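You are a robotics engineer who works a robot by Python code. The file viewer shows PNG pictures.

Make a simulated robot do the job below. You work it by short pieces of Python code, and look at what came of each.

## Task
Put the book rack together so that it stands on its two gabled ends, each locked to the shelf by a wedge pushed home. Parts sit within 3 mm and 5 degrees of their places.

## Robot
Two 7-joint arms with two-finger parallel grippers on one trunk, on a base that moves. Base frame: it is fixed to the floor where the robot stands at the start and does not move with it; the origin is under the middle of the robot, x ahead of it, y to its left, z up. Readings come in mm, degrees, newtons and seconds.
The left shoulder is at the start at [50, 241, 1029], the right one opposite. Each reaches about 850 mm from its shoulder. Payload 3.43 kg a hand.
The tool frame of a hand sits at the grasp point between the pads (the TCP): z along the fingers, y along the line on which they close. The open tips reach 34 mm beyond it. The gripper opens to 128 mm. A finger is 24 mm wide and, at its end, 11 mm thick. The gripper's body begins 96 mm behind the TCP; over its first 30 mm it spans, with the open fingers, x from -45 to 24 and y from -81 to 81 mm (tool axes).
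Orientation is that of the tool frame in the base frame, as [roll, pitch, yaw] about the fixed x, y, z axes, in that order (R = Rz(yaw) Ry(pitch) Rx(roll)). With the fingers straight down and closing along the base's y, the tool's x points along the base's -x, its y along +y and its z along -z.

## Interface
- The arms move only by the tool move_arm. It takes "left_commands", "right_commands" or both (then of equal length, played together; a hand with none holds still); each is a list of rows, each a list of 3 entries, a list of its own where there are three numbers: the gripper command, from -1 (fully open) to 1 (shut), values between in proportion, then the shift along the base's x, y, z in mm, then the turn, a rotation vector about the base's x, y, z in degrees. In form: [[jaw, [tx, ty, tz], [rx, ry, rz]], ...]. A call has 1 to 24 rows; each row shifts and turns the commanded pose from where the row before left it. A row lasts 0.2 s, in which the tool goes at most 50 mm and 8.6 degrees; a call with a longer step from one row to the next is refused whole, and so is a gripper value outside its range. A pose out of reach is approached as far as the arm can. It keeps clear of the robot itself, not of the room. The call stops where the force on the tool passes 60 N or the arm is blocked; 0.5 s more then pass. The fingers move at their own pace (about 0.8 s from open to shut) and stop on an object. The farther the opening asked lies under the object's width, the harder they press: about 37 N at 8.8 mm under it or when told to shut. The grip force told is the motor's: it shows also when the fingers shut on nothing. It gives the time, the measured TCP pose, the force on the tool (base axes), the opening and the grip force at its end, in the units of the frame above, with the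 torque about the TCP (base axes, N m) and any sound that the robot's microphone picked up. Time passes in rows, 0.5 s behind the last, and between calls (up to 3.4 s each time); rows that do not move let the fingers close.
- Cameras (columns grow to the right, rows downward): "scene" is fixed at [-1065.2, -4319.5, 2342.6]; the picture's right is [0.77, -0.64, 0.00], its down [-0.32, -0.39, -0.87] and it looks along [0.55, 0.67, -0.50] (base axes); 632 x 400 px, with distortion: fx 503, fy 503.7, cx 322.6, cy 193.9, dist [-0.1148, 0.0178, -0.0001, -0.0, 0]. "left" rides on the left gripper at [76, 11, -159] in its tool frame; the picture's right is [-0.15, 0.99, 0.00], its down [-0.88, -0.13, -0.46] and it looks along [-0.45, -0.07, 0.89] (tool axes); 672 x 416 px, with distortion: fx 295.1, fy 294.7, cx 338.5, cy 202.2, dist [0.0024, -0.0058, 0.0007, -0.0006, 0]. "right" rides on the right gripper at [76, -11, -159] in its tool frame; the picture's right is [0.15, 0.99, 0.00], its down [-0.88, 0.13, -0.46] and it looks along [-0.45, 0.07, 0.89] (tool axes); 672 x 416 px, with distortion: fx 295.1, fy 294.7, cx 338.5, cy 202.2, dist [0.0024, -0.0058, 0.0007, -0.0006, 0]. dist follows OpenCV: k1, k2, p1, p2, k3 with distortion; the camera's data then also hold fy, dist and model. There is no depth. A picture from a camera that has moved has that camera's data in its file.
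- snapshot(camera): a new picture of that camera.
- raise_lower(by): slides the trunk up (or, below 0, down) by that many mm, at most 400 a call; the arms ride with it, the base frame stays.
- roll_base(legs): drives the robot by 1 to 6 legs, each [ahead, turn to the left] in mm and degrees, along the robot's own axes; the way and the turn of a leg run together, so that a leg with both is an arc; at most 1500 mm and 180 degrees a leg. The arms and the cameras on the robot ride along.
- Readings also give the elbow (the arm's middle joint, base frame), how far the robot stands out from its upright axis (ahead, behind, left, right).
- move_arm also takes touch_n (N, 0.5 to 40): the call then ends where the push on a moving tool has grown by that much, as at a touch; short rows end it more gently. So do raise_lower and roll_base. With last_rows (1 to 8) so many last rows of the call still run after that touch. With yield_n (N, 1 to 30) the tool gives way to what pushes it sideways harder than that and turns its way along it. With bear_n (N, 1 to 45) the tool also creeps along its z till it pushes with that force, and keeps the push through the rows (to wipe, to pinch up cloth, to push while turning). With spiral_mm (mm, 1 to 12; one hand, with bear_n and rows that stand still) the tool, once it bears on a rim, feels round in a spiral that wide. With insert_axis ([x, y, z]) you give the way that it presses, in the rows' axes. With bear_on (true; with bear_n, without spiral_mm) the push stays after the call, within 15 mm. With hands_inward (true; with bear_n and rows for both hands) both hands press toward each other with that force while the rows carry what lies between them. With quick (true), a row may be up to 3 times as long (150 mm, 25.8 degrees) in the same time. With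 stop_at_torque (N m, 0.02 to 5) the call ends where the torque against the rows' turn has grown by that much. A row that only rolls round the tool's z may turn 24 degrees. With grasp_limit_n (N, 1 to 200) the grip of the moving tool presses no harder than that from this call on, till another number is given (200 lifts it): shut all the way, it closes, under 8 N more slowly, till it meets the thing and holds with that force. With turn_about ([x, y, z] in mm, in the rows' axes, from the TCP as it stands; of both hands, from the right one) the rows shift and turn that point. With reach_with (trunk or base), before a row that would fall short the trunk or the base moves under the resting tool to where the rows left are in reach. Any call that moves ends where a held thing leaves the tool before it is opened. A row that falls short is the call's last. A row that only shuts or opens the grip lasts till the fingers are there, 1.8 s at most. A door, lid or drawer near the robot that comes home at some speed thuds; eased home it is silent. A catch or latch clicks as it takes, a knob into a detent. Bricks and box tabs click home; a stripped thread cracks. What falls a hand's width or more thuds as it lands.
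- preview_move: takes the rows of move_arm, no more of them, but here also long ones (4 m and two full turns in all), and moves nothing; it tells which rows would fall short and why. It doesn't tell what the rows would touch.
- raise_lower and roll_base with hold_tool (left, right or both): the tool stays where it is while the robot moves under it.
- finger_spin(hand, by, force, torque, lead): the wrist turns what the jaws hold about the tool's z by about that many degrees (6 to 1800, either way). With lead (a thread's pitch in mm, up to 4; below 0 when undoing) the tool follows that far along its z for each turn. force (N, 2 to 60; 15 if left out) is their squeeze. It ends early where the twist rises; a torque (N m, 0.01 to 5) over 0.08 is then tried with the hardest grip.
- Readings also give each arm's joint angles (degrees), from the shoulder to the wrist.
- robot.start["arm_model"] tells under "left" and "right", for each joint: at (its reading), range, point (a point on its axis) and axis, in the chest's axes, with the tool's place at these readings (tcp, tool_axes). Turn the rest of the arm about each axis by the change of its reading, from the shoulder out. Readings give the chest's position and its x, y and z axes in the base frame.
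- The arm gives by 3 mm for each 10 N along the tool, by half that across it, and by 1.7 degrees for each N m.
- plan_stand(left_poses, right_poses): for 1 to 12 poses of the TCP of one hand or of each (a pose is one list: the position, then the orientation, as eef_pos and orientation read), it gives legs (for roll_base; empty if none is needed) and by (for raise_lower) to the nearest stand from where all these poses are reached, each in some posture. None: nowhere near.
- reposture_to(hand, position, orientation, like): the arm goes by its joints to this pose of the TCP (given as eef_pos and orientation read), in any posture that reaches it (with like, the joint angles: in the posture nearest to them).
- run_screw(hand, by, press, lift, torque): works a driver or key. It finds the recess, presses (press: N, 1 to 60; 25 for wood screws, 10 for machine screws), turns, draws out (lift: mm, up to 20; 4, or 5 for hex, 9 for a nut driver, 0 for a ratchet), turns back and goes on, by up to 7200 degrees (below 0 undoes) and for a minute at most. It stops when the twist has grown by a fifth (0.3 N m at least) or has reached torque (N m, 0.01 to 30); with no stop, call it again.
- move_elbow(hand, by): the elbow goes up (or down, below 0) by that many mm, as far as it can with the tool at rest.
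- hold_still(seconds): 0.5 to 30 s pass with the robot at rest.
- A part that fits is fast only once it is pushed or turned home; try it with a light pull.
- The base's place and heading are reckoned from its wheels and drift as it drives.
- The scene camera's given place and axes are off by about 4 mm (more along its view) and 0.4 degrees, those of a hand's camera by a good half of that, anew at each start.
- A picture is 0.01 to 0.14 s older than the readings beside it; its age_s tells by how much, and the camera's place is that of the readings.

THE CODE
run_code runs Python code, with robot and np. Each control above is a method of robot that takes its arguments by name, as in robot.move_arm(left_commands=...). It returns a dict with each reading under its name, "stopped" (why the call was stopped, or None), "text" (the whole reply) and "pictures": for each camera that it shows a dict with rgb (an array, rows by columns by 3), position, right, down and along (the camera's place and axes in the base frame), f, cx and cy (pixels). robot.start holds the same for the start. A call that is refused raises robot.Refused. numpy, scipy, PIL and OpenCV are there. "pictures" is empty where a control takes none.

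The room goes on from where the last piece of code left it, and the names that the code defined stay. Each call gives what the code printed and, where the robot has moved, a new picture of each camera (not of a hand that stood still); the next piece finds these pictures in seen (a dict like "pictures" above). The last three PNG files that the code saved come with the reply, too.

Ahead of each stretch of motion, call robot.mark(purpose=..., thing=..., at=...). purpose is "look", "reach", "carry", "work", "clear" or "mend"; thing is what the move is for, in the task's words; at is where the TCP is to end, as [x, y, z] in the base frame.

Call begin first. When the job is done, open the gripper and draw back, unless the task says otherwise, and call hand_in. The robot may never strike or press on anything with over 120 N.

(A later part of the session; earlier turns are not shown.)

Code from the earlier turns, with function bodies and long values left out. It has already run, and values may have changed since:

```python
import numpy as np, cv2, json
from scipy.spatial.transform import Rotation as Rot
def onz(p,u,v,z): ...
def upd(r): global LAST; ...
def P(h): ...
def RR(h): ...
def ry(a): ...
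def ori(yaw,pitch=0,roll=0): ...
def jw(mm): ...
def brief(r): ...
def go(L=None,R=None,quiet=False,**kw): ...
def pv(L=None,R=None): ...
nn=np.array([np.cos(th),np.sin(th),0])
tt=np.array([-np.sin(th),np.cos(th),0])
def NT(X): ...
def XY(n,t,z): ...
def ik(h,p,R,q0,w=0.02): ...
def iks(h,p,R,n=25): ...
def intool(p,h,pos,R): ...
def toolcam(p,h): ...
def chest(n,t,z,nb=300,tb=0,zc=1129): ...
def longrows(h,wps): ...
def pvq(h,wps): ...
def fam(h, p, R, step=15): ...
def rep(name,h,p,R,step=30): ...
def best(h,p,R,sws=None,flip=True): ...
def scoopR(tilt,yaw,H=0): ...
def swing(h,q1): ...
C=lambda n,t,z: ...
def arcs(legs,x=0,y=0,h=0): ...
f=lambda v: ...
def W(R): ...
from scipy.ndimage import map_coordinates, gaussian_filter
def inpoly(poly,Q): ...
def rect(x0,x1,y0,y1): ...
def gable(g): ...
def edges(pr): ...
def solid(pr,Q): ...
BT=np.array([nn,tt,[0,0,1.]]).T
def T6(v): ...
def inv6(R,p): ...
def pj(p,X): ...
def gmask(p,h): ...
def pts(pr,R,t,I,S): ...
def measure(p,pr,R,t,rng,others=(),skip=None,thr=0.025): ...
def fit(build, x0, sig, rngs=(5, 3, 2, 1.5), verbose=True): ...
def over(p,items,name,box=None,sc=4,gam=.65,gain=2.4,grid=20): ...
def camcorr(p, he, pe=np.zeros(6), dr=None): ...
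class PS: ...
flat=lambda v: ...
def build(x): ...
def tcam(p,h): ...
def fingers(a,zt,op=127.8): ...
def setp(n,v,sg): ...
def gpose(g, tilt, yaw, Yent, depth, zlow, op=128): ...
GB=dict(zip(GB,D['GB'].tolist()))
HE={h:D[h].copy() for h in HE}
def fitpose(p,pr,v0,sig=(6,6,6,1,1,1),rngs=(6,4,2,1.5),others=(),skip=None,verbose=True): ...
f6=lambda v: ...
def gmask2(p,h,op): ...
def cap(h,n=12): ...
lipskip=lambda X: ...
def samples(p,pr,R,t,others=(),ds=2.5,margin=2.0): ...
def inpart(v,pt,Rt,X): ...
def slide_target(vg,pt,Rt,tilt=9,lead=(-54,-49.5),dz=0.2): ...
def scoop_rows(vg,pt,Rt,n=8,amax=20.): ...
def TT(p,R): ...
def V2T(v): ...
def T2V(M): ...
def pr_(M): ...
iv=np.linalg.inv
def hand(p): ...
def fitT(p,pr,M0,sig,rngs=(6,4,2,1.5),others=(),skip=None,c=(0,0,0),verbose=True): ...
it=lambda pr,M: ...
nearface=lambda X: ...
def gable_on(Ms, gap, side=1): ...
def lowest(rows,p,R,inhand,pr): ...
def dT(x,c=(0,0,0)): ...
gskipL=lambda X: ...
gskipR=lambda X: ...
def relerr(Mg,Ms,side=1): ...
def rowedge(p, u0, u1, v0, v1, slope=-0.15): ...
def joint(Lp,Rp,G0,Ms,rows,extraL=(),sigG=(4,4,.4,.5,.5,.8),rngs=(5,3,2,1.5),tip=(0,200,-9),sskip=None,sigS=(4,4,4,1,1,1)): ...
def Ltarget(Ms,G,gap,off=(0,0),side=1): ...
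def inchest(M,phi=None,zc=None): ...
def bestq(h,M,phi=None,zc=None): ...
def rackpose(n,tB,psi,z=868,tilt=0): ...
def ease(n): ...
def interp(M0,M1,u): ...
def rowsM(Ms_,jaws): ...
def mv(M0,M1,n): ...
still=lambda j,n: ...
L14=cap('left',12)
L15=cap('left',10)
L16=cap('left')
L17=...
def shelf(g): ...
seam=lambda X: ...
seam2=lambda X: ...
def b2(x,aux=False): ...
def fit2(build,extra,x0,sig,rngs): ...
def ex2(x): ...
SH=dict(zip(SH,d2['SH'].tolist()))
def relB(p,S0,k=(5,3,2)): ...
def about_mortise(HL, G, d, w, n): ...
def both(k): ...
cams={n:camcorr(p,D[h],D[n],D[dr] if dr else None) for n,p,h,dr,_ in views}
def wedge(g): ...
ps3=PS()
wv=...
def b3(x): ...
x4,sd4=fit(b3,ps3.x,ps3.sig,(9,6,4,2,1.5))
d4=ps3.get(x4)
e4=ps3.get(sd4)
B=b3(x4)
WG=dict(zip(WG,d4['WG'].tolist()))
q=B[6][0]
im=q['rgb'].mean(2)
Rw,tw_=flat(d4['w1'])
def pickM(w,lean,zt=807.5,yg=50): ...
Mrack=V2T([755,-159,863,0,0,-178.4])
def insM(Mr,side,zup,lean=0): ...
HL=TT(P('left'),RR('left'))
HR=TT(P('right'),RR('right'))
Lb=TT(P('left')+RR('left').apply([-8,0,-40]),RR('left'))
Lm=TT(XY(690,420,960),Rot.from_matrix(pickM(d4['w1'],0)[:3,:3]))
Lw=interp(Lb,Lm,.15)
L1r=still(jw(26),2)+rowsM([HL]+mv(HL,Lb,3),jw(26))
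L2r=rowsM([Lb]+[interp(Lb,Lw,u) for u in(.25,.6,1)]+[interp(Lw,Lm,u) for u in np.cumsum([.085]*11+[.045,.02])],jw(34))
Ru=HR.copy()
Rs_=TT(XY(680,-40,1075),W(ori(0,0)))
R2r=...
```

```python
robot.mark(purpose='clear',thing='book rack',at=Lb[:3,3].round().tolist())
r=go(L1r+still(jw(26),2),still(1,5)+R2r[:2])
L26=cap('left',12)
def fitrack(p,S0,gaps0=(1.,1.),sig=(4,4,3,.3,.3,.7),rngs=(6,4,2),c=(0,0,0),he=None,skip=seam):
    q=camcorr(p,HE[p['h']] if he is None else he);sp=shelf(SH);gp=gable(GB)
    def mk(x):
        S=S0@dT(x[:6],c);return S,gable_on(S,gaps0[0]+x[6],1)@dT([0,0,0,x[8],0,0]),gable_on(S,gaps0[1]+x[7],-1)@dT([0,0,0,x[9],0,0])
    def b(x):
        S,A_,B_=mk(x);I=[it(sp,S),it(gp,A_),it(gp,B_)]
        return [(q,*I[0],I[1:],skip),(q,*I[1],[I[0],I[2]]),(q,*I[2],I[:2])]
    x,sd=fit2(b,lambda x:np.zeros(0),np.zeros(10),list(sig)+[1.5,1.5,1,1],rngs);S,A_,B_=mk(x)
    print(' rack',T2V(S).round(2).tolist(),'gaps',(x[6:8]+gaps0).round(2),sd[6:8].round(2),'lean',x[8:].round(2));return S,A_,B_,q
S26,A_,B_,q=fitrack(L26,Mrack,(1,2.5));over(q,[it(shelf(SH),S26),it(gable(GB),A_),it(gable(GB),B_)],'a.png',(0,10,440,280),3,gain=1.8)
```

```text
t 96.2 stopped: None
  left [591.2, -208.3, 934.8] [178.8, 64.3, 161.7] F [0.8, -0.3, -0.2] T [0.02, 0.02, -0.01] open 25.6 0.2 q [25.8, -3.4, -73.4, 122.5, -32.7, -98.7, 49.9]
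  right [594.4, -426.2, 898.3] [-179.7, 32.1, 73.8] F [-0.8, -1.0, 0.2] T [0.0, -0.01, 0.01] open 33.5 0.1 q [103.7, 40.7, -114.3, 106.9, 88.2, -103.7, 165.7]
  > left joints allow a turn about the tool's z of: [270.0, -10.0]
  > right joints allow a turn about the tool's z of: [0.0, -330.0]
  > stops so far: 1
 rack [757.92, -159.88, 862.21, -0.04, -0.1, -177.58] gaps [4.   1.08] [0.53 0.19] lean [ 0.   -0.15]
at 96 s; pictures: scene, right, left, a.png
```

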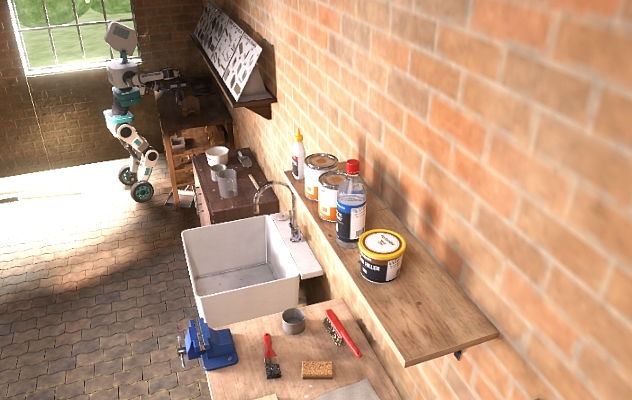

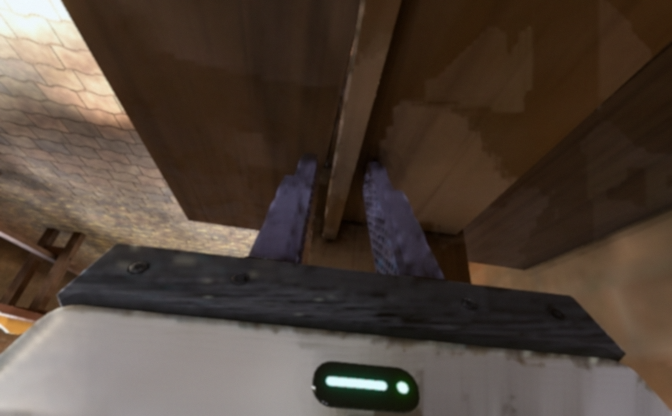

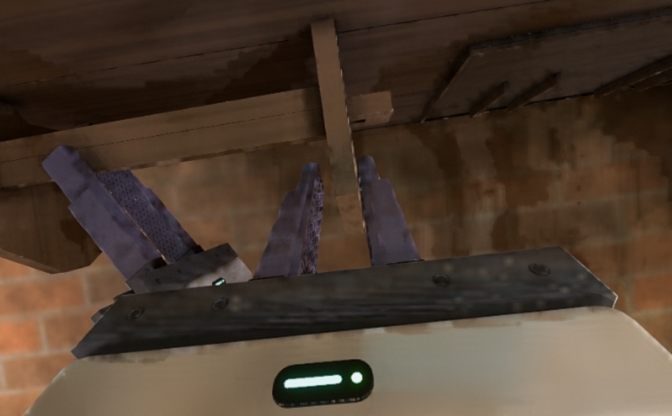

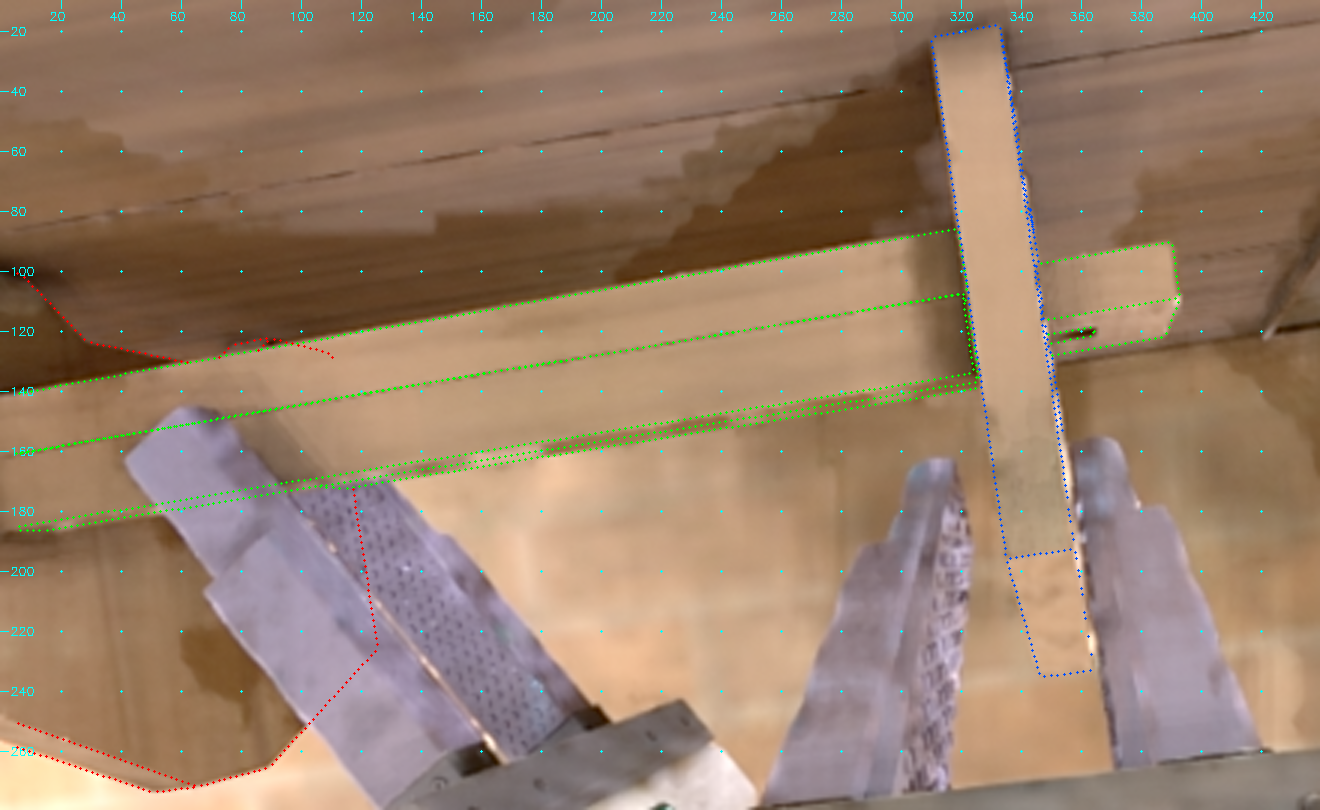

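```python
Mrack=S26
robot.mark(purpose='reach',thing='first wedge',at=Lm[:3,3].round().tolist())
r=go(L2r,R2r[2:]);print(NT(r['left_elbow']),NT(r['right_elbow']))
R27=cap('right',12)
S27,A_,B_,q=fitrack(R27,Mrack,(2,1),rngs=(8,5,3,2));over(q,[it(shelf(SH),S27),it(gable(GB),A_),it(gable(GB),B_)],'a.png',(0,0,672,290),2,gain=1.8)
if not r['stopped']:
    r=upd(robot.roll_base(legs=[[0,-17]],hold_tool='both'));brief(r);print(r['robot x, y, heading'],NT(P('left')),NT(P('right')))
```

```text
t 100.1 stopped: None
  left [788.1, 171.4, 961.8] [-179.9, -0.5, 71.3] F [0.8, 0.4, -0.3] T [0.02, 0.02, 0.01] open 34.5 0.2 q [82.1, 39.2, -65.0, 70.7, 76.8, -106.8, -76.5]
  right [629.6, -256.8, 1074.1] [-179.9, -0.2, 161.3] F [-0.1, 0.1, 0.2] T [0.0, 0.01, -0.03] open 33.5 0.0 q [119.6, 32.7, -98.1, 96.8, 115.7, -95.3, 78.3]
  > left joints allow a turn about the tool's z of: [90.0, -250.0]
  > right joints allow a turn about the tool's z of: [120.0, -250.0]
  > stops so far: 1
[ 405.3  465.9 1116.8] [ 603.5 -329.  1271.6]
 rack [756.71, -157.64, 862.52, 0.12, -0.13, -177.58] gaps [3.06 0.3 ] [0.39 0.31] lean [ 0.43 -0.07]
t 103.4 stopped: None
  left [784.6, 176.9, 960.5] [180.0, -0.1, 71.5] F [-1.3, 0.2, -0.1] T [-0.03, 0.03, 0.03] open 34.5 0.0 q [72.8, 70.1, -57.6, 90.7, 84.0, -106.1, -69.9]
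  right [630.6, -254.2, 1073.3] [179.9, 0.0, 161.8] F [0.0, 0.0, 0.5] T [-0.02, 0.01, -0.01] open 33.5 0.2 q [115.7, 9.1, -94.5, 77.4, 114.9, -95.3, 66.1]
  > stops so far: 1
[203.3, -93.7, -20.6] [685.7 420.3 960.5] [ 678.9  -37.4 1073.3]
at 103 s; pictures: scene, right, left, a.png
```

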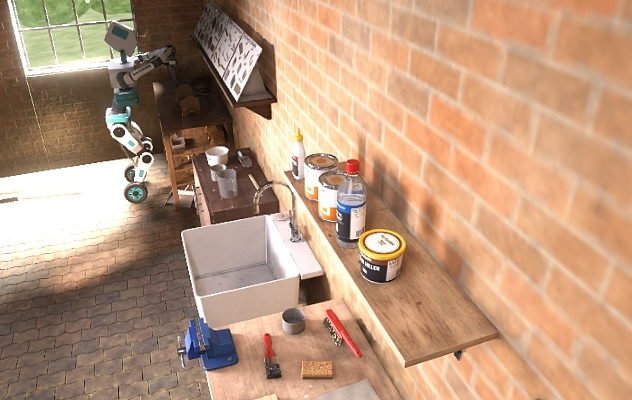

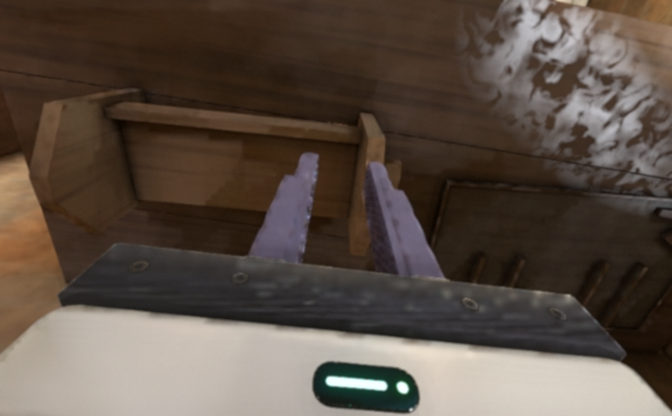

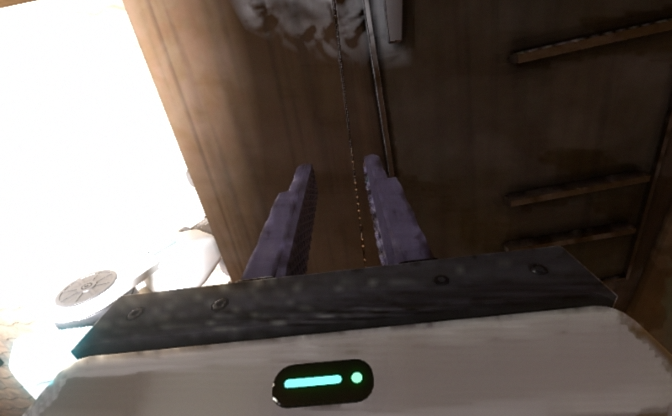

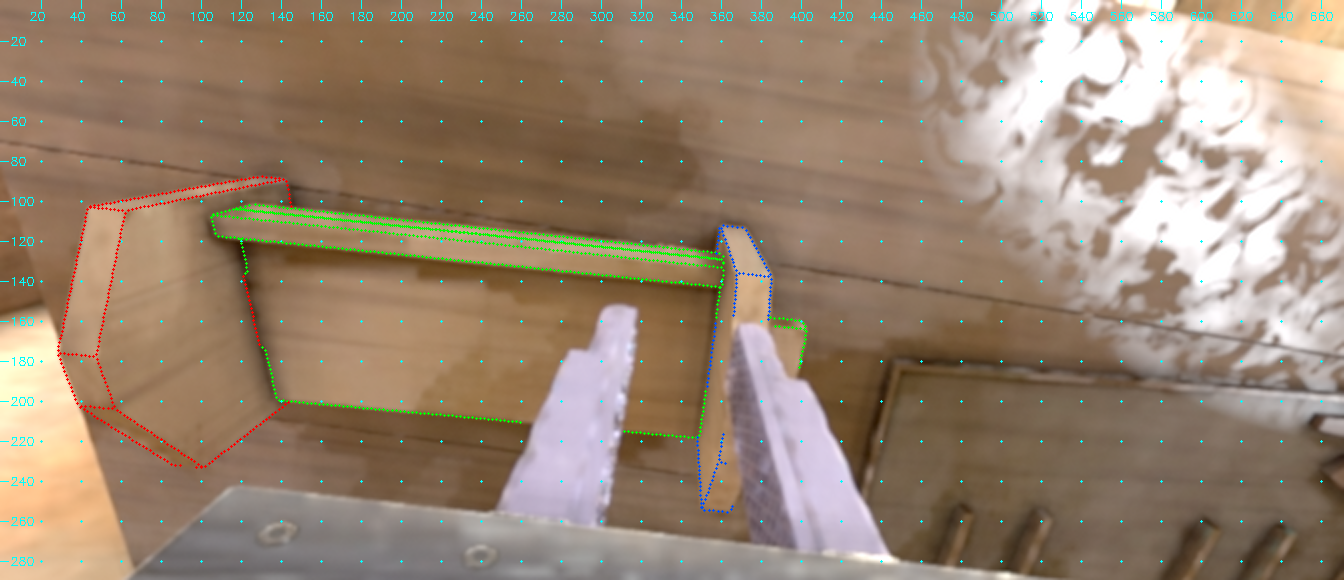

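```python
def now(h): return TT(P(h),RR(h))
Ht=pickM(d4['w1'],0,zt=850);HL=now('left')
robot.mark(purpose='reach',thing='first wedge',at=Ht[:3,3].round().tolist())
r=go(rowsM([HL]+mv(HL,Ht,6),jw(30))+still(jw(30),1))
L28=cap('left',12);R28=cap('right',12)
def fitw(p,M0,sig=(5,5,1.5,.3,.3,2),rngs=(8,5,3,2,1.5),free=False):
    q=camcorr(p,HE[p['h']])
    def b(x):
        g=dict(WG);g['s']=x[6];return [(q,*it(wedge(g),M0@dT(x[:6],(0,37,-6))))]
    x,sd=fit(b,np.zeros(7),list(sig)+[4 if free else .01],rngs);M=M0@dT(x[:6],(0,37,-6));print(' wedge',T2V(M).round(2).tolist(),'change',x.round(2),sd.round(2));return M,q
Mw1,q=fitw(L28,V2T(f6(d4['w1'])),free=True)
Mw2,q=fitw(L28,V2T(f6(d4['w2'])),free=True)
over(q,[it(wedge(WG),Mw1),it(wedge(WG),Mw2)],'a.png',(260,0,480,200),6,.7,2)
S28,A_,B_,q=fitrack(R28,S27,(3,.3))
```

```text
t 105.0 stopped: None
  left [882.6, 247.0, 883.8] [-179.9, 0.0, 71.0] F [-0.6, -0.1, 0.0] T [0.01, 0.0, 0.0] open 29.6 0.0 q [72.1, 58.2, -60.4, 53.2, 74.0, -95.7, -96.6]
  right [630.7, -254.5, 1073.4] [179.9, 0.0, 161.8] F [0.3, 0.6, 0.3] T [0.01, 0.01, -0.02] open 33.5 0.0 q [115.7, 9.2, -94.5, 77.4, 114.9, -95.3, 66.1]
  > left joints allow a turn about the tool's z of: [70.0, -270.0]
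  > stops so far: 1
n [129] rms 0.27
 wedge [749.83, 573.17, 821.34, -0.04, -0.14, -179.88] change [ 4.82 -3.82  3.63 -0.04 -0.14  0.39  0.55] [0.65 0.15 0.89 0.29 0.26 0.98 1.27]
n [118] rms 0.2
 wedge [785.3, 543.73, 819.09, 0.04, 0.03, -29.99] change [-5.78 -0.28  1.13  0.04  0.03  0.18 -0.16] [0.75 0.11 0.55 0.3  0.27 1.11 1.43]
 rack [758.11, -153.86, 861.92, 0.05, -0.06, -177.2] gaps [3.48 0.19] [0.43 0.32] lean [0.58 0.07]
at 105 s; pictures: scene, left, a.png
```

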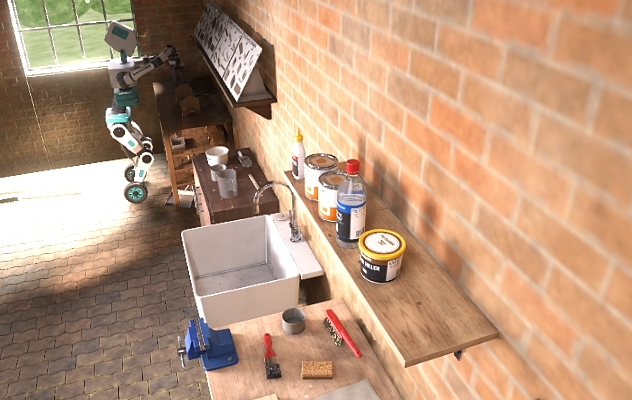

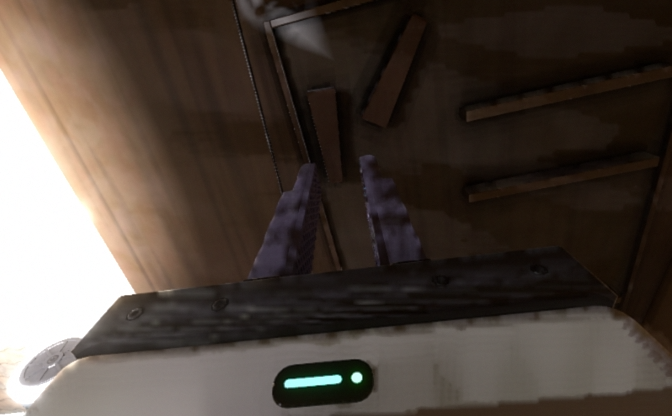

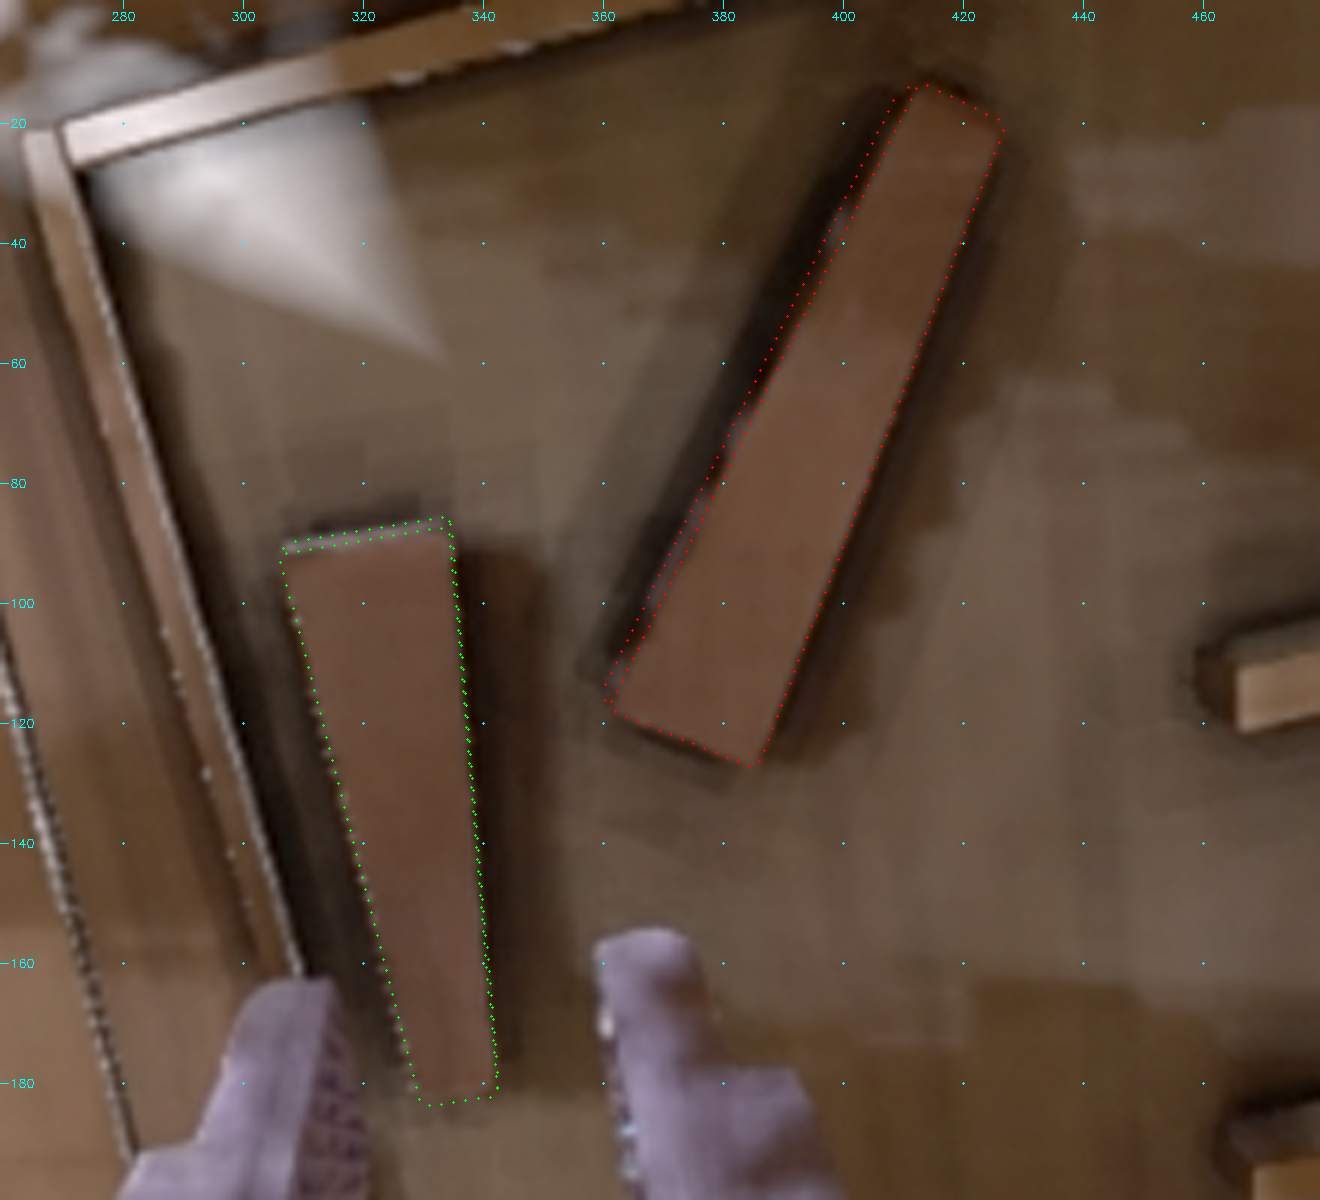

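```python
v=T2V(Mw1);w1=np.array([v[0],v[1],817.7,v[5]]);v=T2V(Mw2);w2=np.array([v[0],v[1],817.7,v[5]])
Ht=pickM(w1,0,zt=812.2,yg=51);HL=hand(L28)
robot.mark(purpose='reach',thing='first wedge',at=Ht[:3,3].round().tolist())
r=go(rowsM([HL]+[interp(HL,Ht,u) for u in(.25,.6,.82,.93,.975,1)],jw(30))+still(jw(30),1));print(NT(P('left')),NT(Ht[:3,3]))
if abs(r['left_force'][2])<6:
    r=go(still(1,2))
    L29=cap('left',12);Mw,q=fitw(L29,V2T(f6(w1)),sig=(3,3,1.5,1,1,4),rngs=(6,4,2,1.5));print((iv(hand(L29))@Mw).round(2))
    over(q,[it(wedge(WG),Mw)],'a.png',(260,60,420,260),5,.7,2)
```

```text
t 106.5 stopped: None
  left [878.2, 253.7, 845.6] [180.0, -0.1, 71.1] F [0.3, 0.5, -0.4] T [0.02, 0.03, -0.01] open 29.6 0.1 q [67.2, 58.7, -60.1, 53.1, 74.6, -90.9, -97.2]
  right [630.7, -254.5, 1073.3] [179.9, 0.0, 161.8] F [-0.5, 0.4, -0.8] T [0.02, 0.02, -0.02] open 33.5 0.1 q [115.7, 9.2, -94.5, 77.4, 114.9, -95.3, 66.1]
  > left joints allow a turn about the tool's z of: [70.0, -270.0]
  > stops so far: 1
[749.6 523.2 845.6] [749.9 522.2 846.2]
t 107.7 stopped: None
  left [878.2, 253.7, 845.5] [180.0, -0.1, 71.1] F [0.2, 0.0, 0.6] T [-0.04, -0.02, 0.01] open 14.3 36.9 q [67.2, 58.7, -60.1, 53.1, 74.6, -90.9, -97.2]
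  right [630.7, -254.5, 1073.3] [179.9, 0.0, 161.8] F [-0.2, -0.3, 0.4] T [0.0, -0.01, 0.02] open 33.5 0.1 q [115.7, 9.2, -94.5, 77.4, 114.9, -95.3, 66.1]
  > left joints allow a turn about the tool's z of: [70.0, -270.0]
  > stops so far: 1
n [65] rms 0.19
 wedge [748.86, 574.88, 821.0, 0.25, -0.08, -179.83] change [ 0.95 -1.69  3.46  0.25 -0.08  0.05 -0.  ] [0.15 0.18 0.63 0.59 0.98 0.25 0.01]
[[-0.000e+00 -1.000e+00  1.000e-02  5.170e+01]
 [-1.000e+00  0.000e+00  0.000e+00 -5.000e-01]
 [-0.000e+00 -1.000e-02 -1.000e+00  2.482e+01]
 [ 0.000e+00  0.000e+00  0.000e+00  1.000e+00]]
at 108 s; pictures: scene, left, a.png
```

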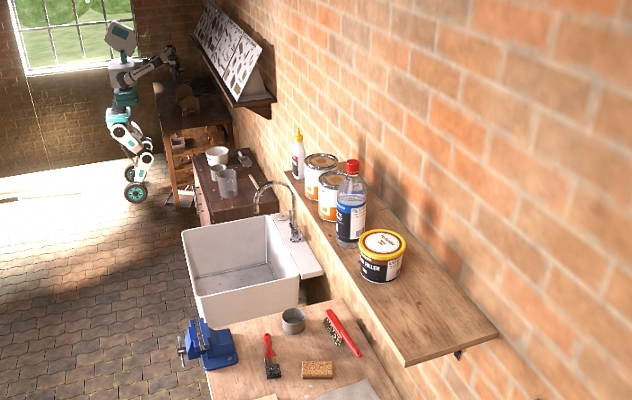

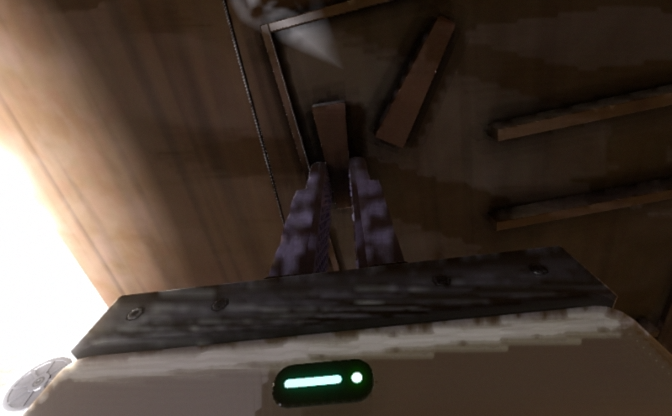

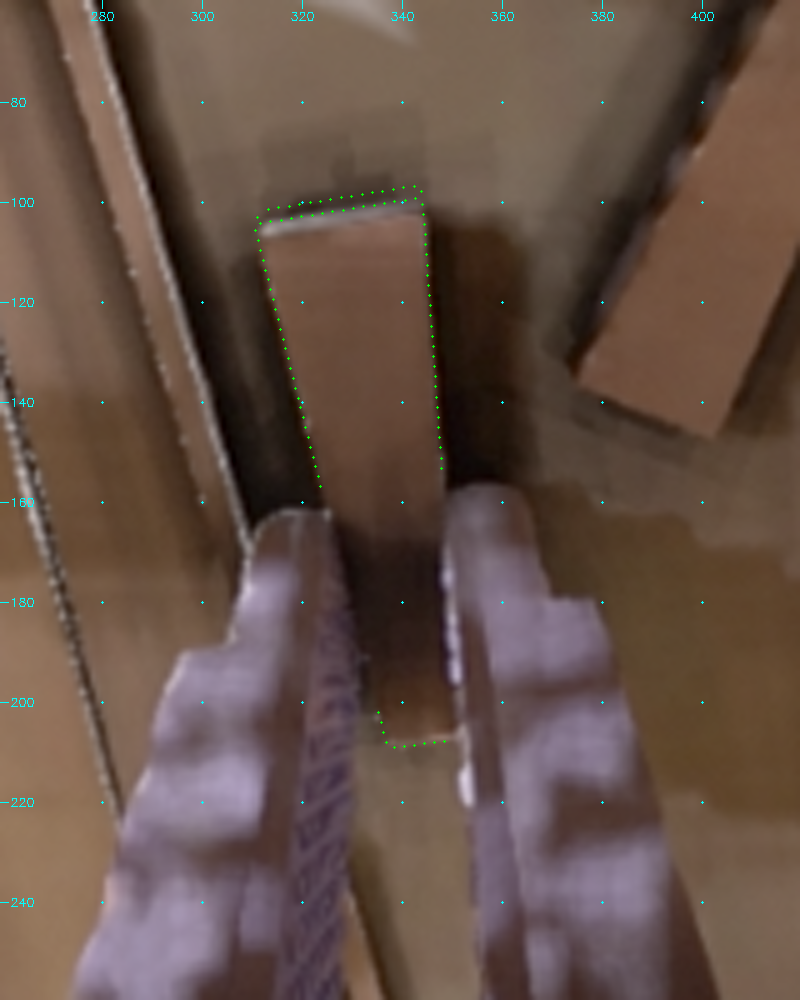

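```python
W_in_L=TT([50.3,-.3,27.6],np.array([[0,-1,0],[-1,0,0],[0,0,-1.]]))
W_in_R=TT([-5.5,WG['c']/2,14],np.array([[1,0,0],[0,0,1],[0,-1,0.]]).T@np.eye(3))
# wedge axes in the right tool: x -> +x, y -> +z, z -> -y
W_in_R=TT([-5.5,-WG['c']/2,14],np.array([[1,0,0],[0,0,1],[0,-1,0.]]).T);print(np.linalg.det(W_in_R[:3,:3]))
FL=TT([0,0,-WG['c']],ry(180))   # the same wedge seen from its other face
HRg=TT(XY(690,105,994),W(ori(0,0)));Wh=HRg@W_in_R
for Wk in(Wh,Wh@FL):
    Hh=Wk@iv(W_in_L);print((BT.T@Hh[:3,:3]).round(2).tolist(),NT(Hh[:3,3]))
    if (BT.T@Hh[:3,2])[1]<0: HLh=Hh
HL=hand(L29);H1=HL.copy();H1[2,3]+=55;H1[:3,3]+=XY(-8,-10,0)
Lr=rowsM([HL]+[interp(HL,H1,u) for u in(.2,.6,1)]+[interp(H1,HLh,u) for u in np.cumsum([.07]+[.087]*10+[.04,.02])],1)
HRh=HRg.copy();HRh[2,3]+=48;HR=now('right')
Rr=still(jw(34),6)+rowsM([HR]+mv(HR,HRh,8),jw(34))
print(max(np.linalg.norm(r_[2]) for r_ in Lr),max(np.linalg.norm(r_[1]) for r_ in Lr))
r=pv(Lr+still(1,1),Rr+still(jw(34),2)+[[jw(34),[0,0,-48],[0,0,0]]])
```

```text
1.0
[[0.0, 1.0, 0.0], [0.0, -0.0, 1.0], [1.0, 0.0, 0.0]] [695.8  71.6 929.7]
[[0.0, -1.0, 0.0], [0.0, -0.0, -1.0], [1.0, 0.0, 0.0]] [695.2 138.4 929.7]
15.653842805253332 32.94167636270603
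left hand would fall short: row 10, 11, 12, 13, 14, 15, 16, 17 (row 10: joint 7 at its end (1 is at the shoulder); short by 14.0 mm and 7.0 degrees; another posture of the arm reaches the last pose; with reach_with the robot looks for a place from which the rows are in reach)
right hand would fall short: row 13, 14, 15, 16, 17 (row 13: the arm would meet the robot's body; short by 9.0 mm and 0.0 degrees; the last pose is in reach with the trunk moved by 50.0 mm; with reach_with the robot looks for a place from which the rows are in reach)
at 108 s; pictures: scene
```

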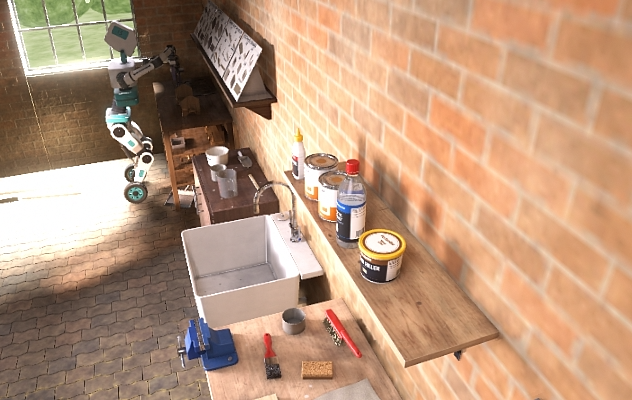

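```python
Mrack=S28
def holeT(Mr,side,zup,out=0.,gap=0.):
    # right-hand pose with the wedge's inner face along the end's outer face; zup: wedge tip above the tenon's top
    ta=np.degrees(np.arctan((WG['b']-WG['a'])/2/WG['l']))
    R=Rot.from_matrix(Mr[:3,:3])*ori(-90*side,ta);Rw=R.as_matrix()@W_in_R[:3,:3]
    tip=Mr[:3,3]+Mr[:3,:3]@[0,side*(SH['L']+GB['T']+gap+out+WG['a']/2),zup]
    return TT(tip-Rw@[0,WG['l'],-WG['c']/2],Rw)
for sd_ in(1,-1):
    Hh=holeT(Mrack,sd_,10)@iv(W_in_R);print(sd_,NT(Hh[:3,3]),(BT.T@Hh[:3,:3]).round(2).tolist())
def tryho(P_,psi,yawR,z=994):
    HRg=TT(XY(*P_,z),W(ori(yawR,0)));Wh=HRg@W_in_R
    for Wk in(Wh,Wh@FL):
        Hh=Wk@iv(W_in_L)
        if Hh[:3,2]@XY(np.cos(np.radians(psi)),np.sin(np.radians(psi)),0)>0: HLh=Hh
    HRh=HRg.copy();HRh[2,3]+=45
    Lr=rowsM([HL,H1]+[interp(H1,HLh,u) for u in(.25,.5,.75,1)]+[HLh],1)
    Rr=rowsM([HR,HR,HR]+[interp(HR,HRh,u) for u in(.33,.67,1)]+[HRg],jw(34))
    print(P_,psi,yawR);pv(Lr,Rr);return HLh,HRg
tryho((757,52),2,-88);tryho((757,52),2,-88,z=975)
r=pvq('right',[dict(p=XY(757,40,1060),R=W(ori(-88,4))),dict(p=pr_(holeT(Mrack,-1,10)@iv(W_in_R))[0]),dict(p=pr_(holeT(Mrack,-1,-55)@iv(W_in_R))[0])])
```

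```text
1 [ 767.2 -337.2  959. ] [[0.05, -1.0, -0.0], [-1.0, -0.05, 0.07], [-0.07, 0.0, -1.0]]
-1 [749.2  29.7 958.7] [[-0.05, 1.0, 0.0], [1.0, 0.05, -0.07], [-0.07, -0.0, -1.0]]
(757, 52) 2 -88
right hand would fall short: row 5 (row 5: the arm would meet the robot's body; short by 9.0 mm and 6.0 degrees; another posture of the arm reaches the last pose; with reach_with the robot looks for a place from which the rows are in reach)
(757, 52) 2 -88
every row is in reach
right hand would fall short: row 1, 2 (row 1: the arm would meet the robot's body; short by 14.0 mm and 11.0 degrees; another posture of the arm reaches the last pose; with reach_with the robot looks for a place from which the rows are in reach)
at 108 s; pictures: scene
```

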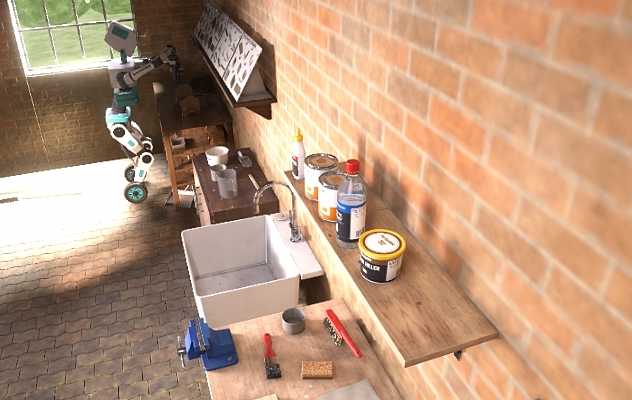

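```python
yr=T2V(Mrack)[5]+180
def handover(W_in_L,yawR,P_=(750,55),z=972):
    HRg=TT(XY(*P_,z),W(ori(yawR,0)));Wh=HRg@W_in_R
    for Wk in(Wh,Wh@FL):
        Hh=Wk@iv(W_in_L)
        if Hh[:3,2]@nn>0: return Hh,HRg,Wk
HLh,HRg,Wk=handover(W_in_L,-90+yr);print(NT(HLh[:3,3]))
H2=interp(H1,HLh,.85);H2[2,3]+=22
Lr=rowsM([HL]+[interp(HL,H1,u) for u in(.2,.6,1)]+[interp(H1,H2,u) for u in np.cumsum([.06]+[.0783]*12)]+[interp(H2,HLh,u) for u in(.42,.75,.93,1)],1)
HRh=HRg.copy();HRh[2,3]+=42;Rm=interp(HR,HRh,.6);Rm[2,3]=1035
Rr=still(jw(34),4)+rowsM([HR]+[interp(HR,Rm,u) for u in(.08,.22,.37,.53,.69,.85,1)]+[interp(Rm,HRh,u) for u in(.23,.46,.68,.86,.96,1)],jw(34))
print(len(Lr),len(Rr),max(np.linalg.norm(r_[2]) for r_ in Lr+Rr),max(np.linalg.norm(r_[1]) for r_ in Lr))
print(lowest(Lr,*pr_(HL),W_in_L,wedge(WG))[0])
Hs=holeT(Mrack,-1,5,1.5)@iv(W_in_R);He=holeT(Mrack,-1,-55)@iv(W_in_R)
r=pv(Lr+[[1,[0,0,0],[0,0,0]],[jw(24),(-nn*45+tt*40).tolist(),[0,0,0]],[jw(24),(tt*150).tolist(),[0,0,0]],[jw(24),(tt*100).tolist(),[0,0,0]]],Rr+still(jw(34),3)+rowsM([HRh,HRg,HRg,Hs,He],1))
```

```text
[716.9  47.6 907.7]
20 17 8.428581780427269 31.104825616121293
[817. 839. 861. 861. 862. 863. 864. 866. 868. 871. 874. 878. 883. 887.
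 892. 898. 892. 888. 885. 884.]
every row is in reach
at 108 s; pictures: scene
```

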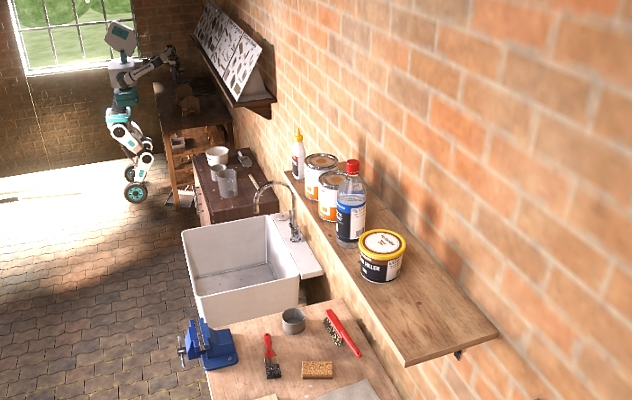

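```python
HLh,HRg,Wk=handover(W_in_L,-90+yr,(750,61))
H2=interp(H1,HLh,.85);H2[2,3]+=22
Lr=rowsM([HL]+[interp(HL,H1,u) for u in(.2,.6,1)]+[interp(H1,H2,u) for u in np.cumsum([.06]+[.0783]*12)]+[interp(H2,HLh,u) for u in(.42,.75,.93,1)],1)
HRh=HRg.copy();HRh[2,3]+=42;Rm=interp(HR,HRh,.6);Rm[2,3]=1035
Rr=still(jw(34),4)+rowsM([HR]+[interp(HR,Rm,u) for u in(.08,.22,.37,.53,.69,.85,1)]+[interp(Rm,HRh,u) for u in(.23,.46,.68,.86,.96,1)],jw(34))
r=pv(Lr+still(1,1),Rr+still(jw(34),3)+rowsM([HRh,HRg],1))
if 'every row' in r['text']:
    robot.mark(purpose='carry',thing='first wedge',at=HLh[:3,3].round().tolist())
    r=go(Lr+still(1,1),Rr);print(NT(r['left_elbow']),NT(r['right_elbow']),NT(P('left')),NT(P('right')))
    L30=cap('left',12);R30=cap('right',12)
    I=[it(wedge(WG),hand(L30)@W_in_L),it(shelf(SH),Mrack),it(gable(GB),gable_on(Mrack,0,-1))]
    over(camcorr(L30,HE['left']),I,'a.png',(200,0,480,280),4,.7,1.8);over(camcorr(R30,HE['right']),I,'b.png',(200,0,480,280),4,.7,1.8)
```

```text
right hand would fall short: row 16 (row 16: the arm would meet the robot's body; short by 4.0 mm and 3.0 degrees; another posture of the arm reaches the last pose; with reach_with the robot looks for a place from which the rows are in reach)
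at 108 s; pictures: scene
```

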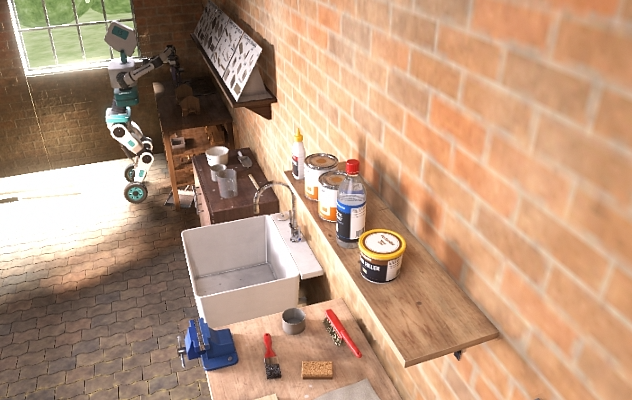

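```python
HLh,HRg,Wk=handover(W_in_L,-90+yr,(758,57),z=970)
H2=interp(H1,HLh,.85);H2[2,3]+=22
Lr=rowsM([HL]+[interp(HL,H1,u) for u in(.2,.6,1)]+[interp(H1,H2,u) for u in np.cumsum([.06]+[.0783]*12)]+[interp(H2,HLh,u) for u in(.42,.75,.93,1)],1)
HRh=HRg.copy();HRh[2,3]+=38;Rm=interp(HR,HRh,.6);Rm[2,3]=1030
Rr=still(jw(34),4)+rowsM([HR]+[interp(HR,Rm,u) for u in(.08,.22,.37,.53,.69,.85,1)]+[interp(Rm,HRh,u) for u in(.23,.46,.68,.86,.96,1)],jw(34))
r=pv(Lr+still(1,1),Rr+still(jw(34),3)+rowsM([HRh,HRg],1))
if 'every row' in r['text']:
    robot.mark(purpose='carry',thing='first wedge',at=HLh[:3,3].round().tolist())
    r=go(Lr+still(1,1),Rr);print(NT(r['left_elbow']),NT(r['right_elbow']),NT(P('left')),NT(P('right')))
    L30=cap('left',12);R30=cap('right',12)
    I=[it(wedge(WG),hand(L30)@W_in_L),it(shelf(SH),Mrack),it(gable(GB),gable_on(Mrack,0,-1))]
    over(camcorr(L30,HE['left']),I,'a.png',(200,0,480,280),4,.7,1.8);over(camcorr(R30,HE['right']),I,'b.png',(200,0,480,280),4,.7,1.8)
```

```text
right hand would fall short: row 16 (row 16: the arm would meet the robot's body; short by 5.0 mm and 4.0 degrees; another posture of the arm reaches the last pose; with reach_with the robot looks for a place from which the rows are in reach)
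at 108 s; pictures: scene
```

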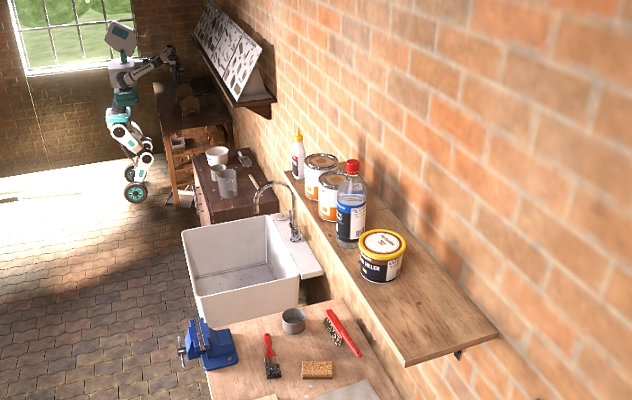

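```python
HLh,HRg,Wk=handover(W_in_L,-90+yr,(750,55),z=972)
H2=interp(H1,HLh,.85);H2[2,3]+=22;H2[:3,3]+=tt*8
Lr=rowsM([HL]+[interp(HL,H1,u) for u in(.2,.6,1)]+[interp(H1,H2,u) for u in np.cumsum([.06]+[.0783]*12)]+[interp(H2,HLh,u) for u in(.42,.75,.93,1)],1)
HRh=HRg.copy();HRh[2,3]+=42;Rm=interp(HR,HRh,.6);Rm[2,3]=1035
Rr=still(jw(34),4)+rowsM([HR]+[interp(HR,Rm,u) for u in(.08,.22,.37,.53,.69,.85,1)]+[interp(Rm,HRh,u) for u in(.23,.46,.68,.86,.96,1)],jw(34))
robot.mark(purpose='carry',thing='first wedge',at=HLh[:3,3].round().tolist())
r=go(Lr+still(1,1),Rr);print(NT(r['left_elbow']),NT(r['right_elbow']),NT(P('left')),NT(P('right')))
L30=cap('left',12);R30=cap('right',12)
I=[it(wedge(WG),hand(L30)@W_in_L),it(shelf(SH),Mrack),it(gable(GB),gable_on(Mrack,0,-1))]
over(camcorr(L30,HE['left']),I,'a.png',(200,0,480,280),4,.7,1.8);over(camcorr(R30,HE['right']),I,'b.png',(200,0,480,280),4,.7,1.8)
```

```text
t 112.2 stopped: None
  left [694.6, -186.5, 908.5] [82.5, -89.7, 81.5] F [-1.2, 0.3, -0.6] T [-0.02, -0.01, 0.04] open 14.2 36.8 q [56.9, 25.4, -106.2, 116.0, -38.4, -103.5, -78.0]
  right [727.6, -189.7, 1013.3] [-179.9, -0.3, 74.0] F [-0.9, -0.6, 0.2] T [0.01, -0.04, -0.01] open 33.5 0.0 q [109.1, -16.7, -106.0, 38.0, 118.4, -91.6, 137.9]
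  > left joints allow a turn about the tool's z of: [120.0, -280.0]
  > right joints allow a turn about the tool's z of: [10.0, -310.0]
  > stops so far: 1
[522.2 324.2 979.1] [ 546.3 -164.  1231.4] [717.6  47.3 908.5] [ 749.9   54.9 1013.3]
at 112 s; pictures: scene, right, left, a.png, b.png
```

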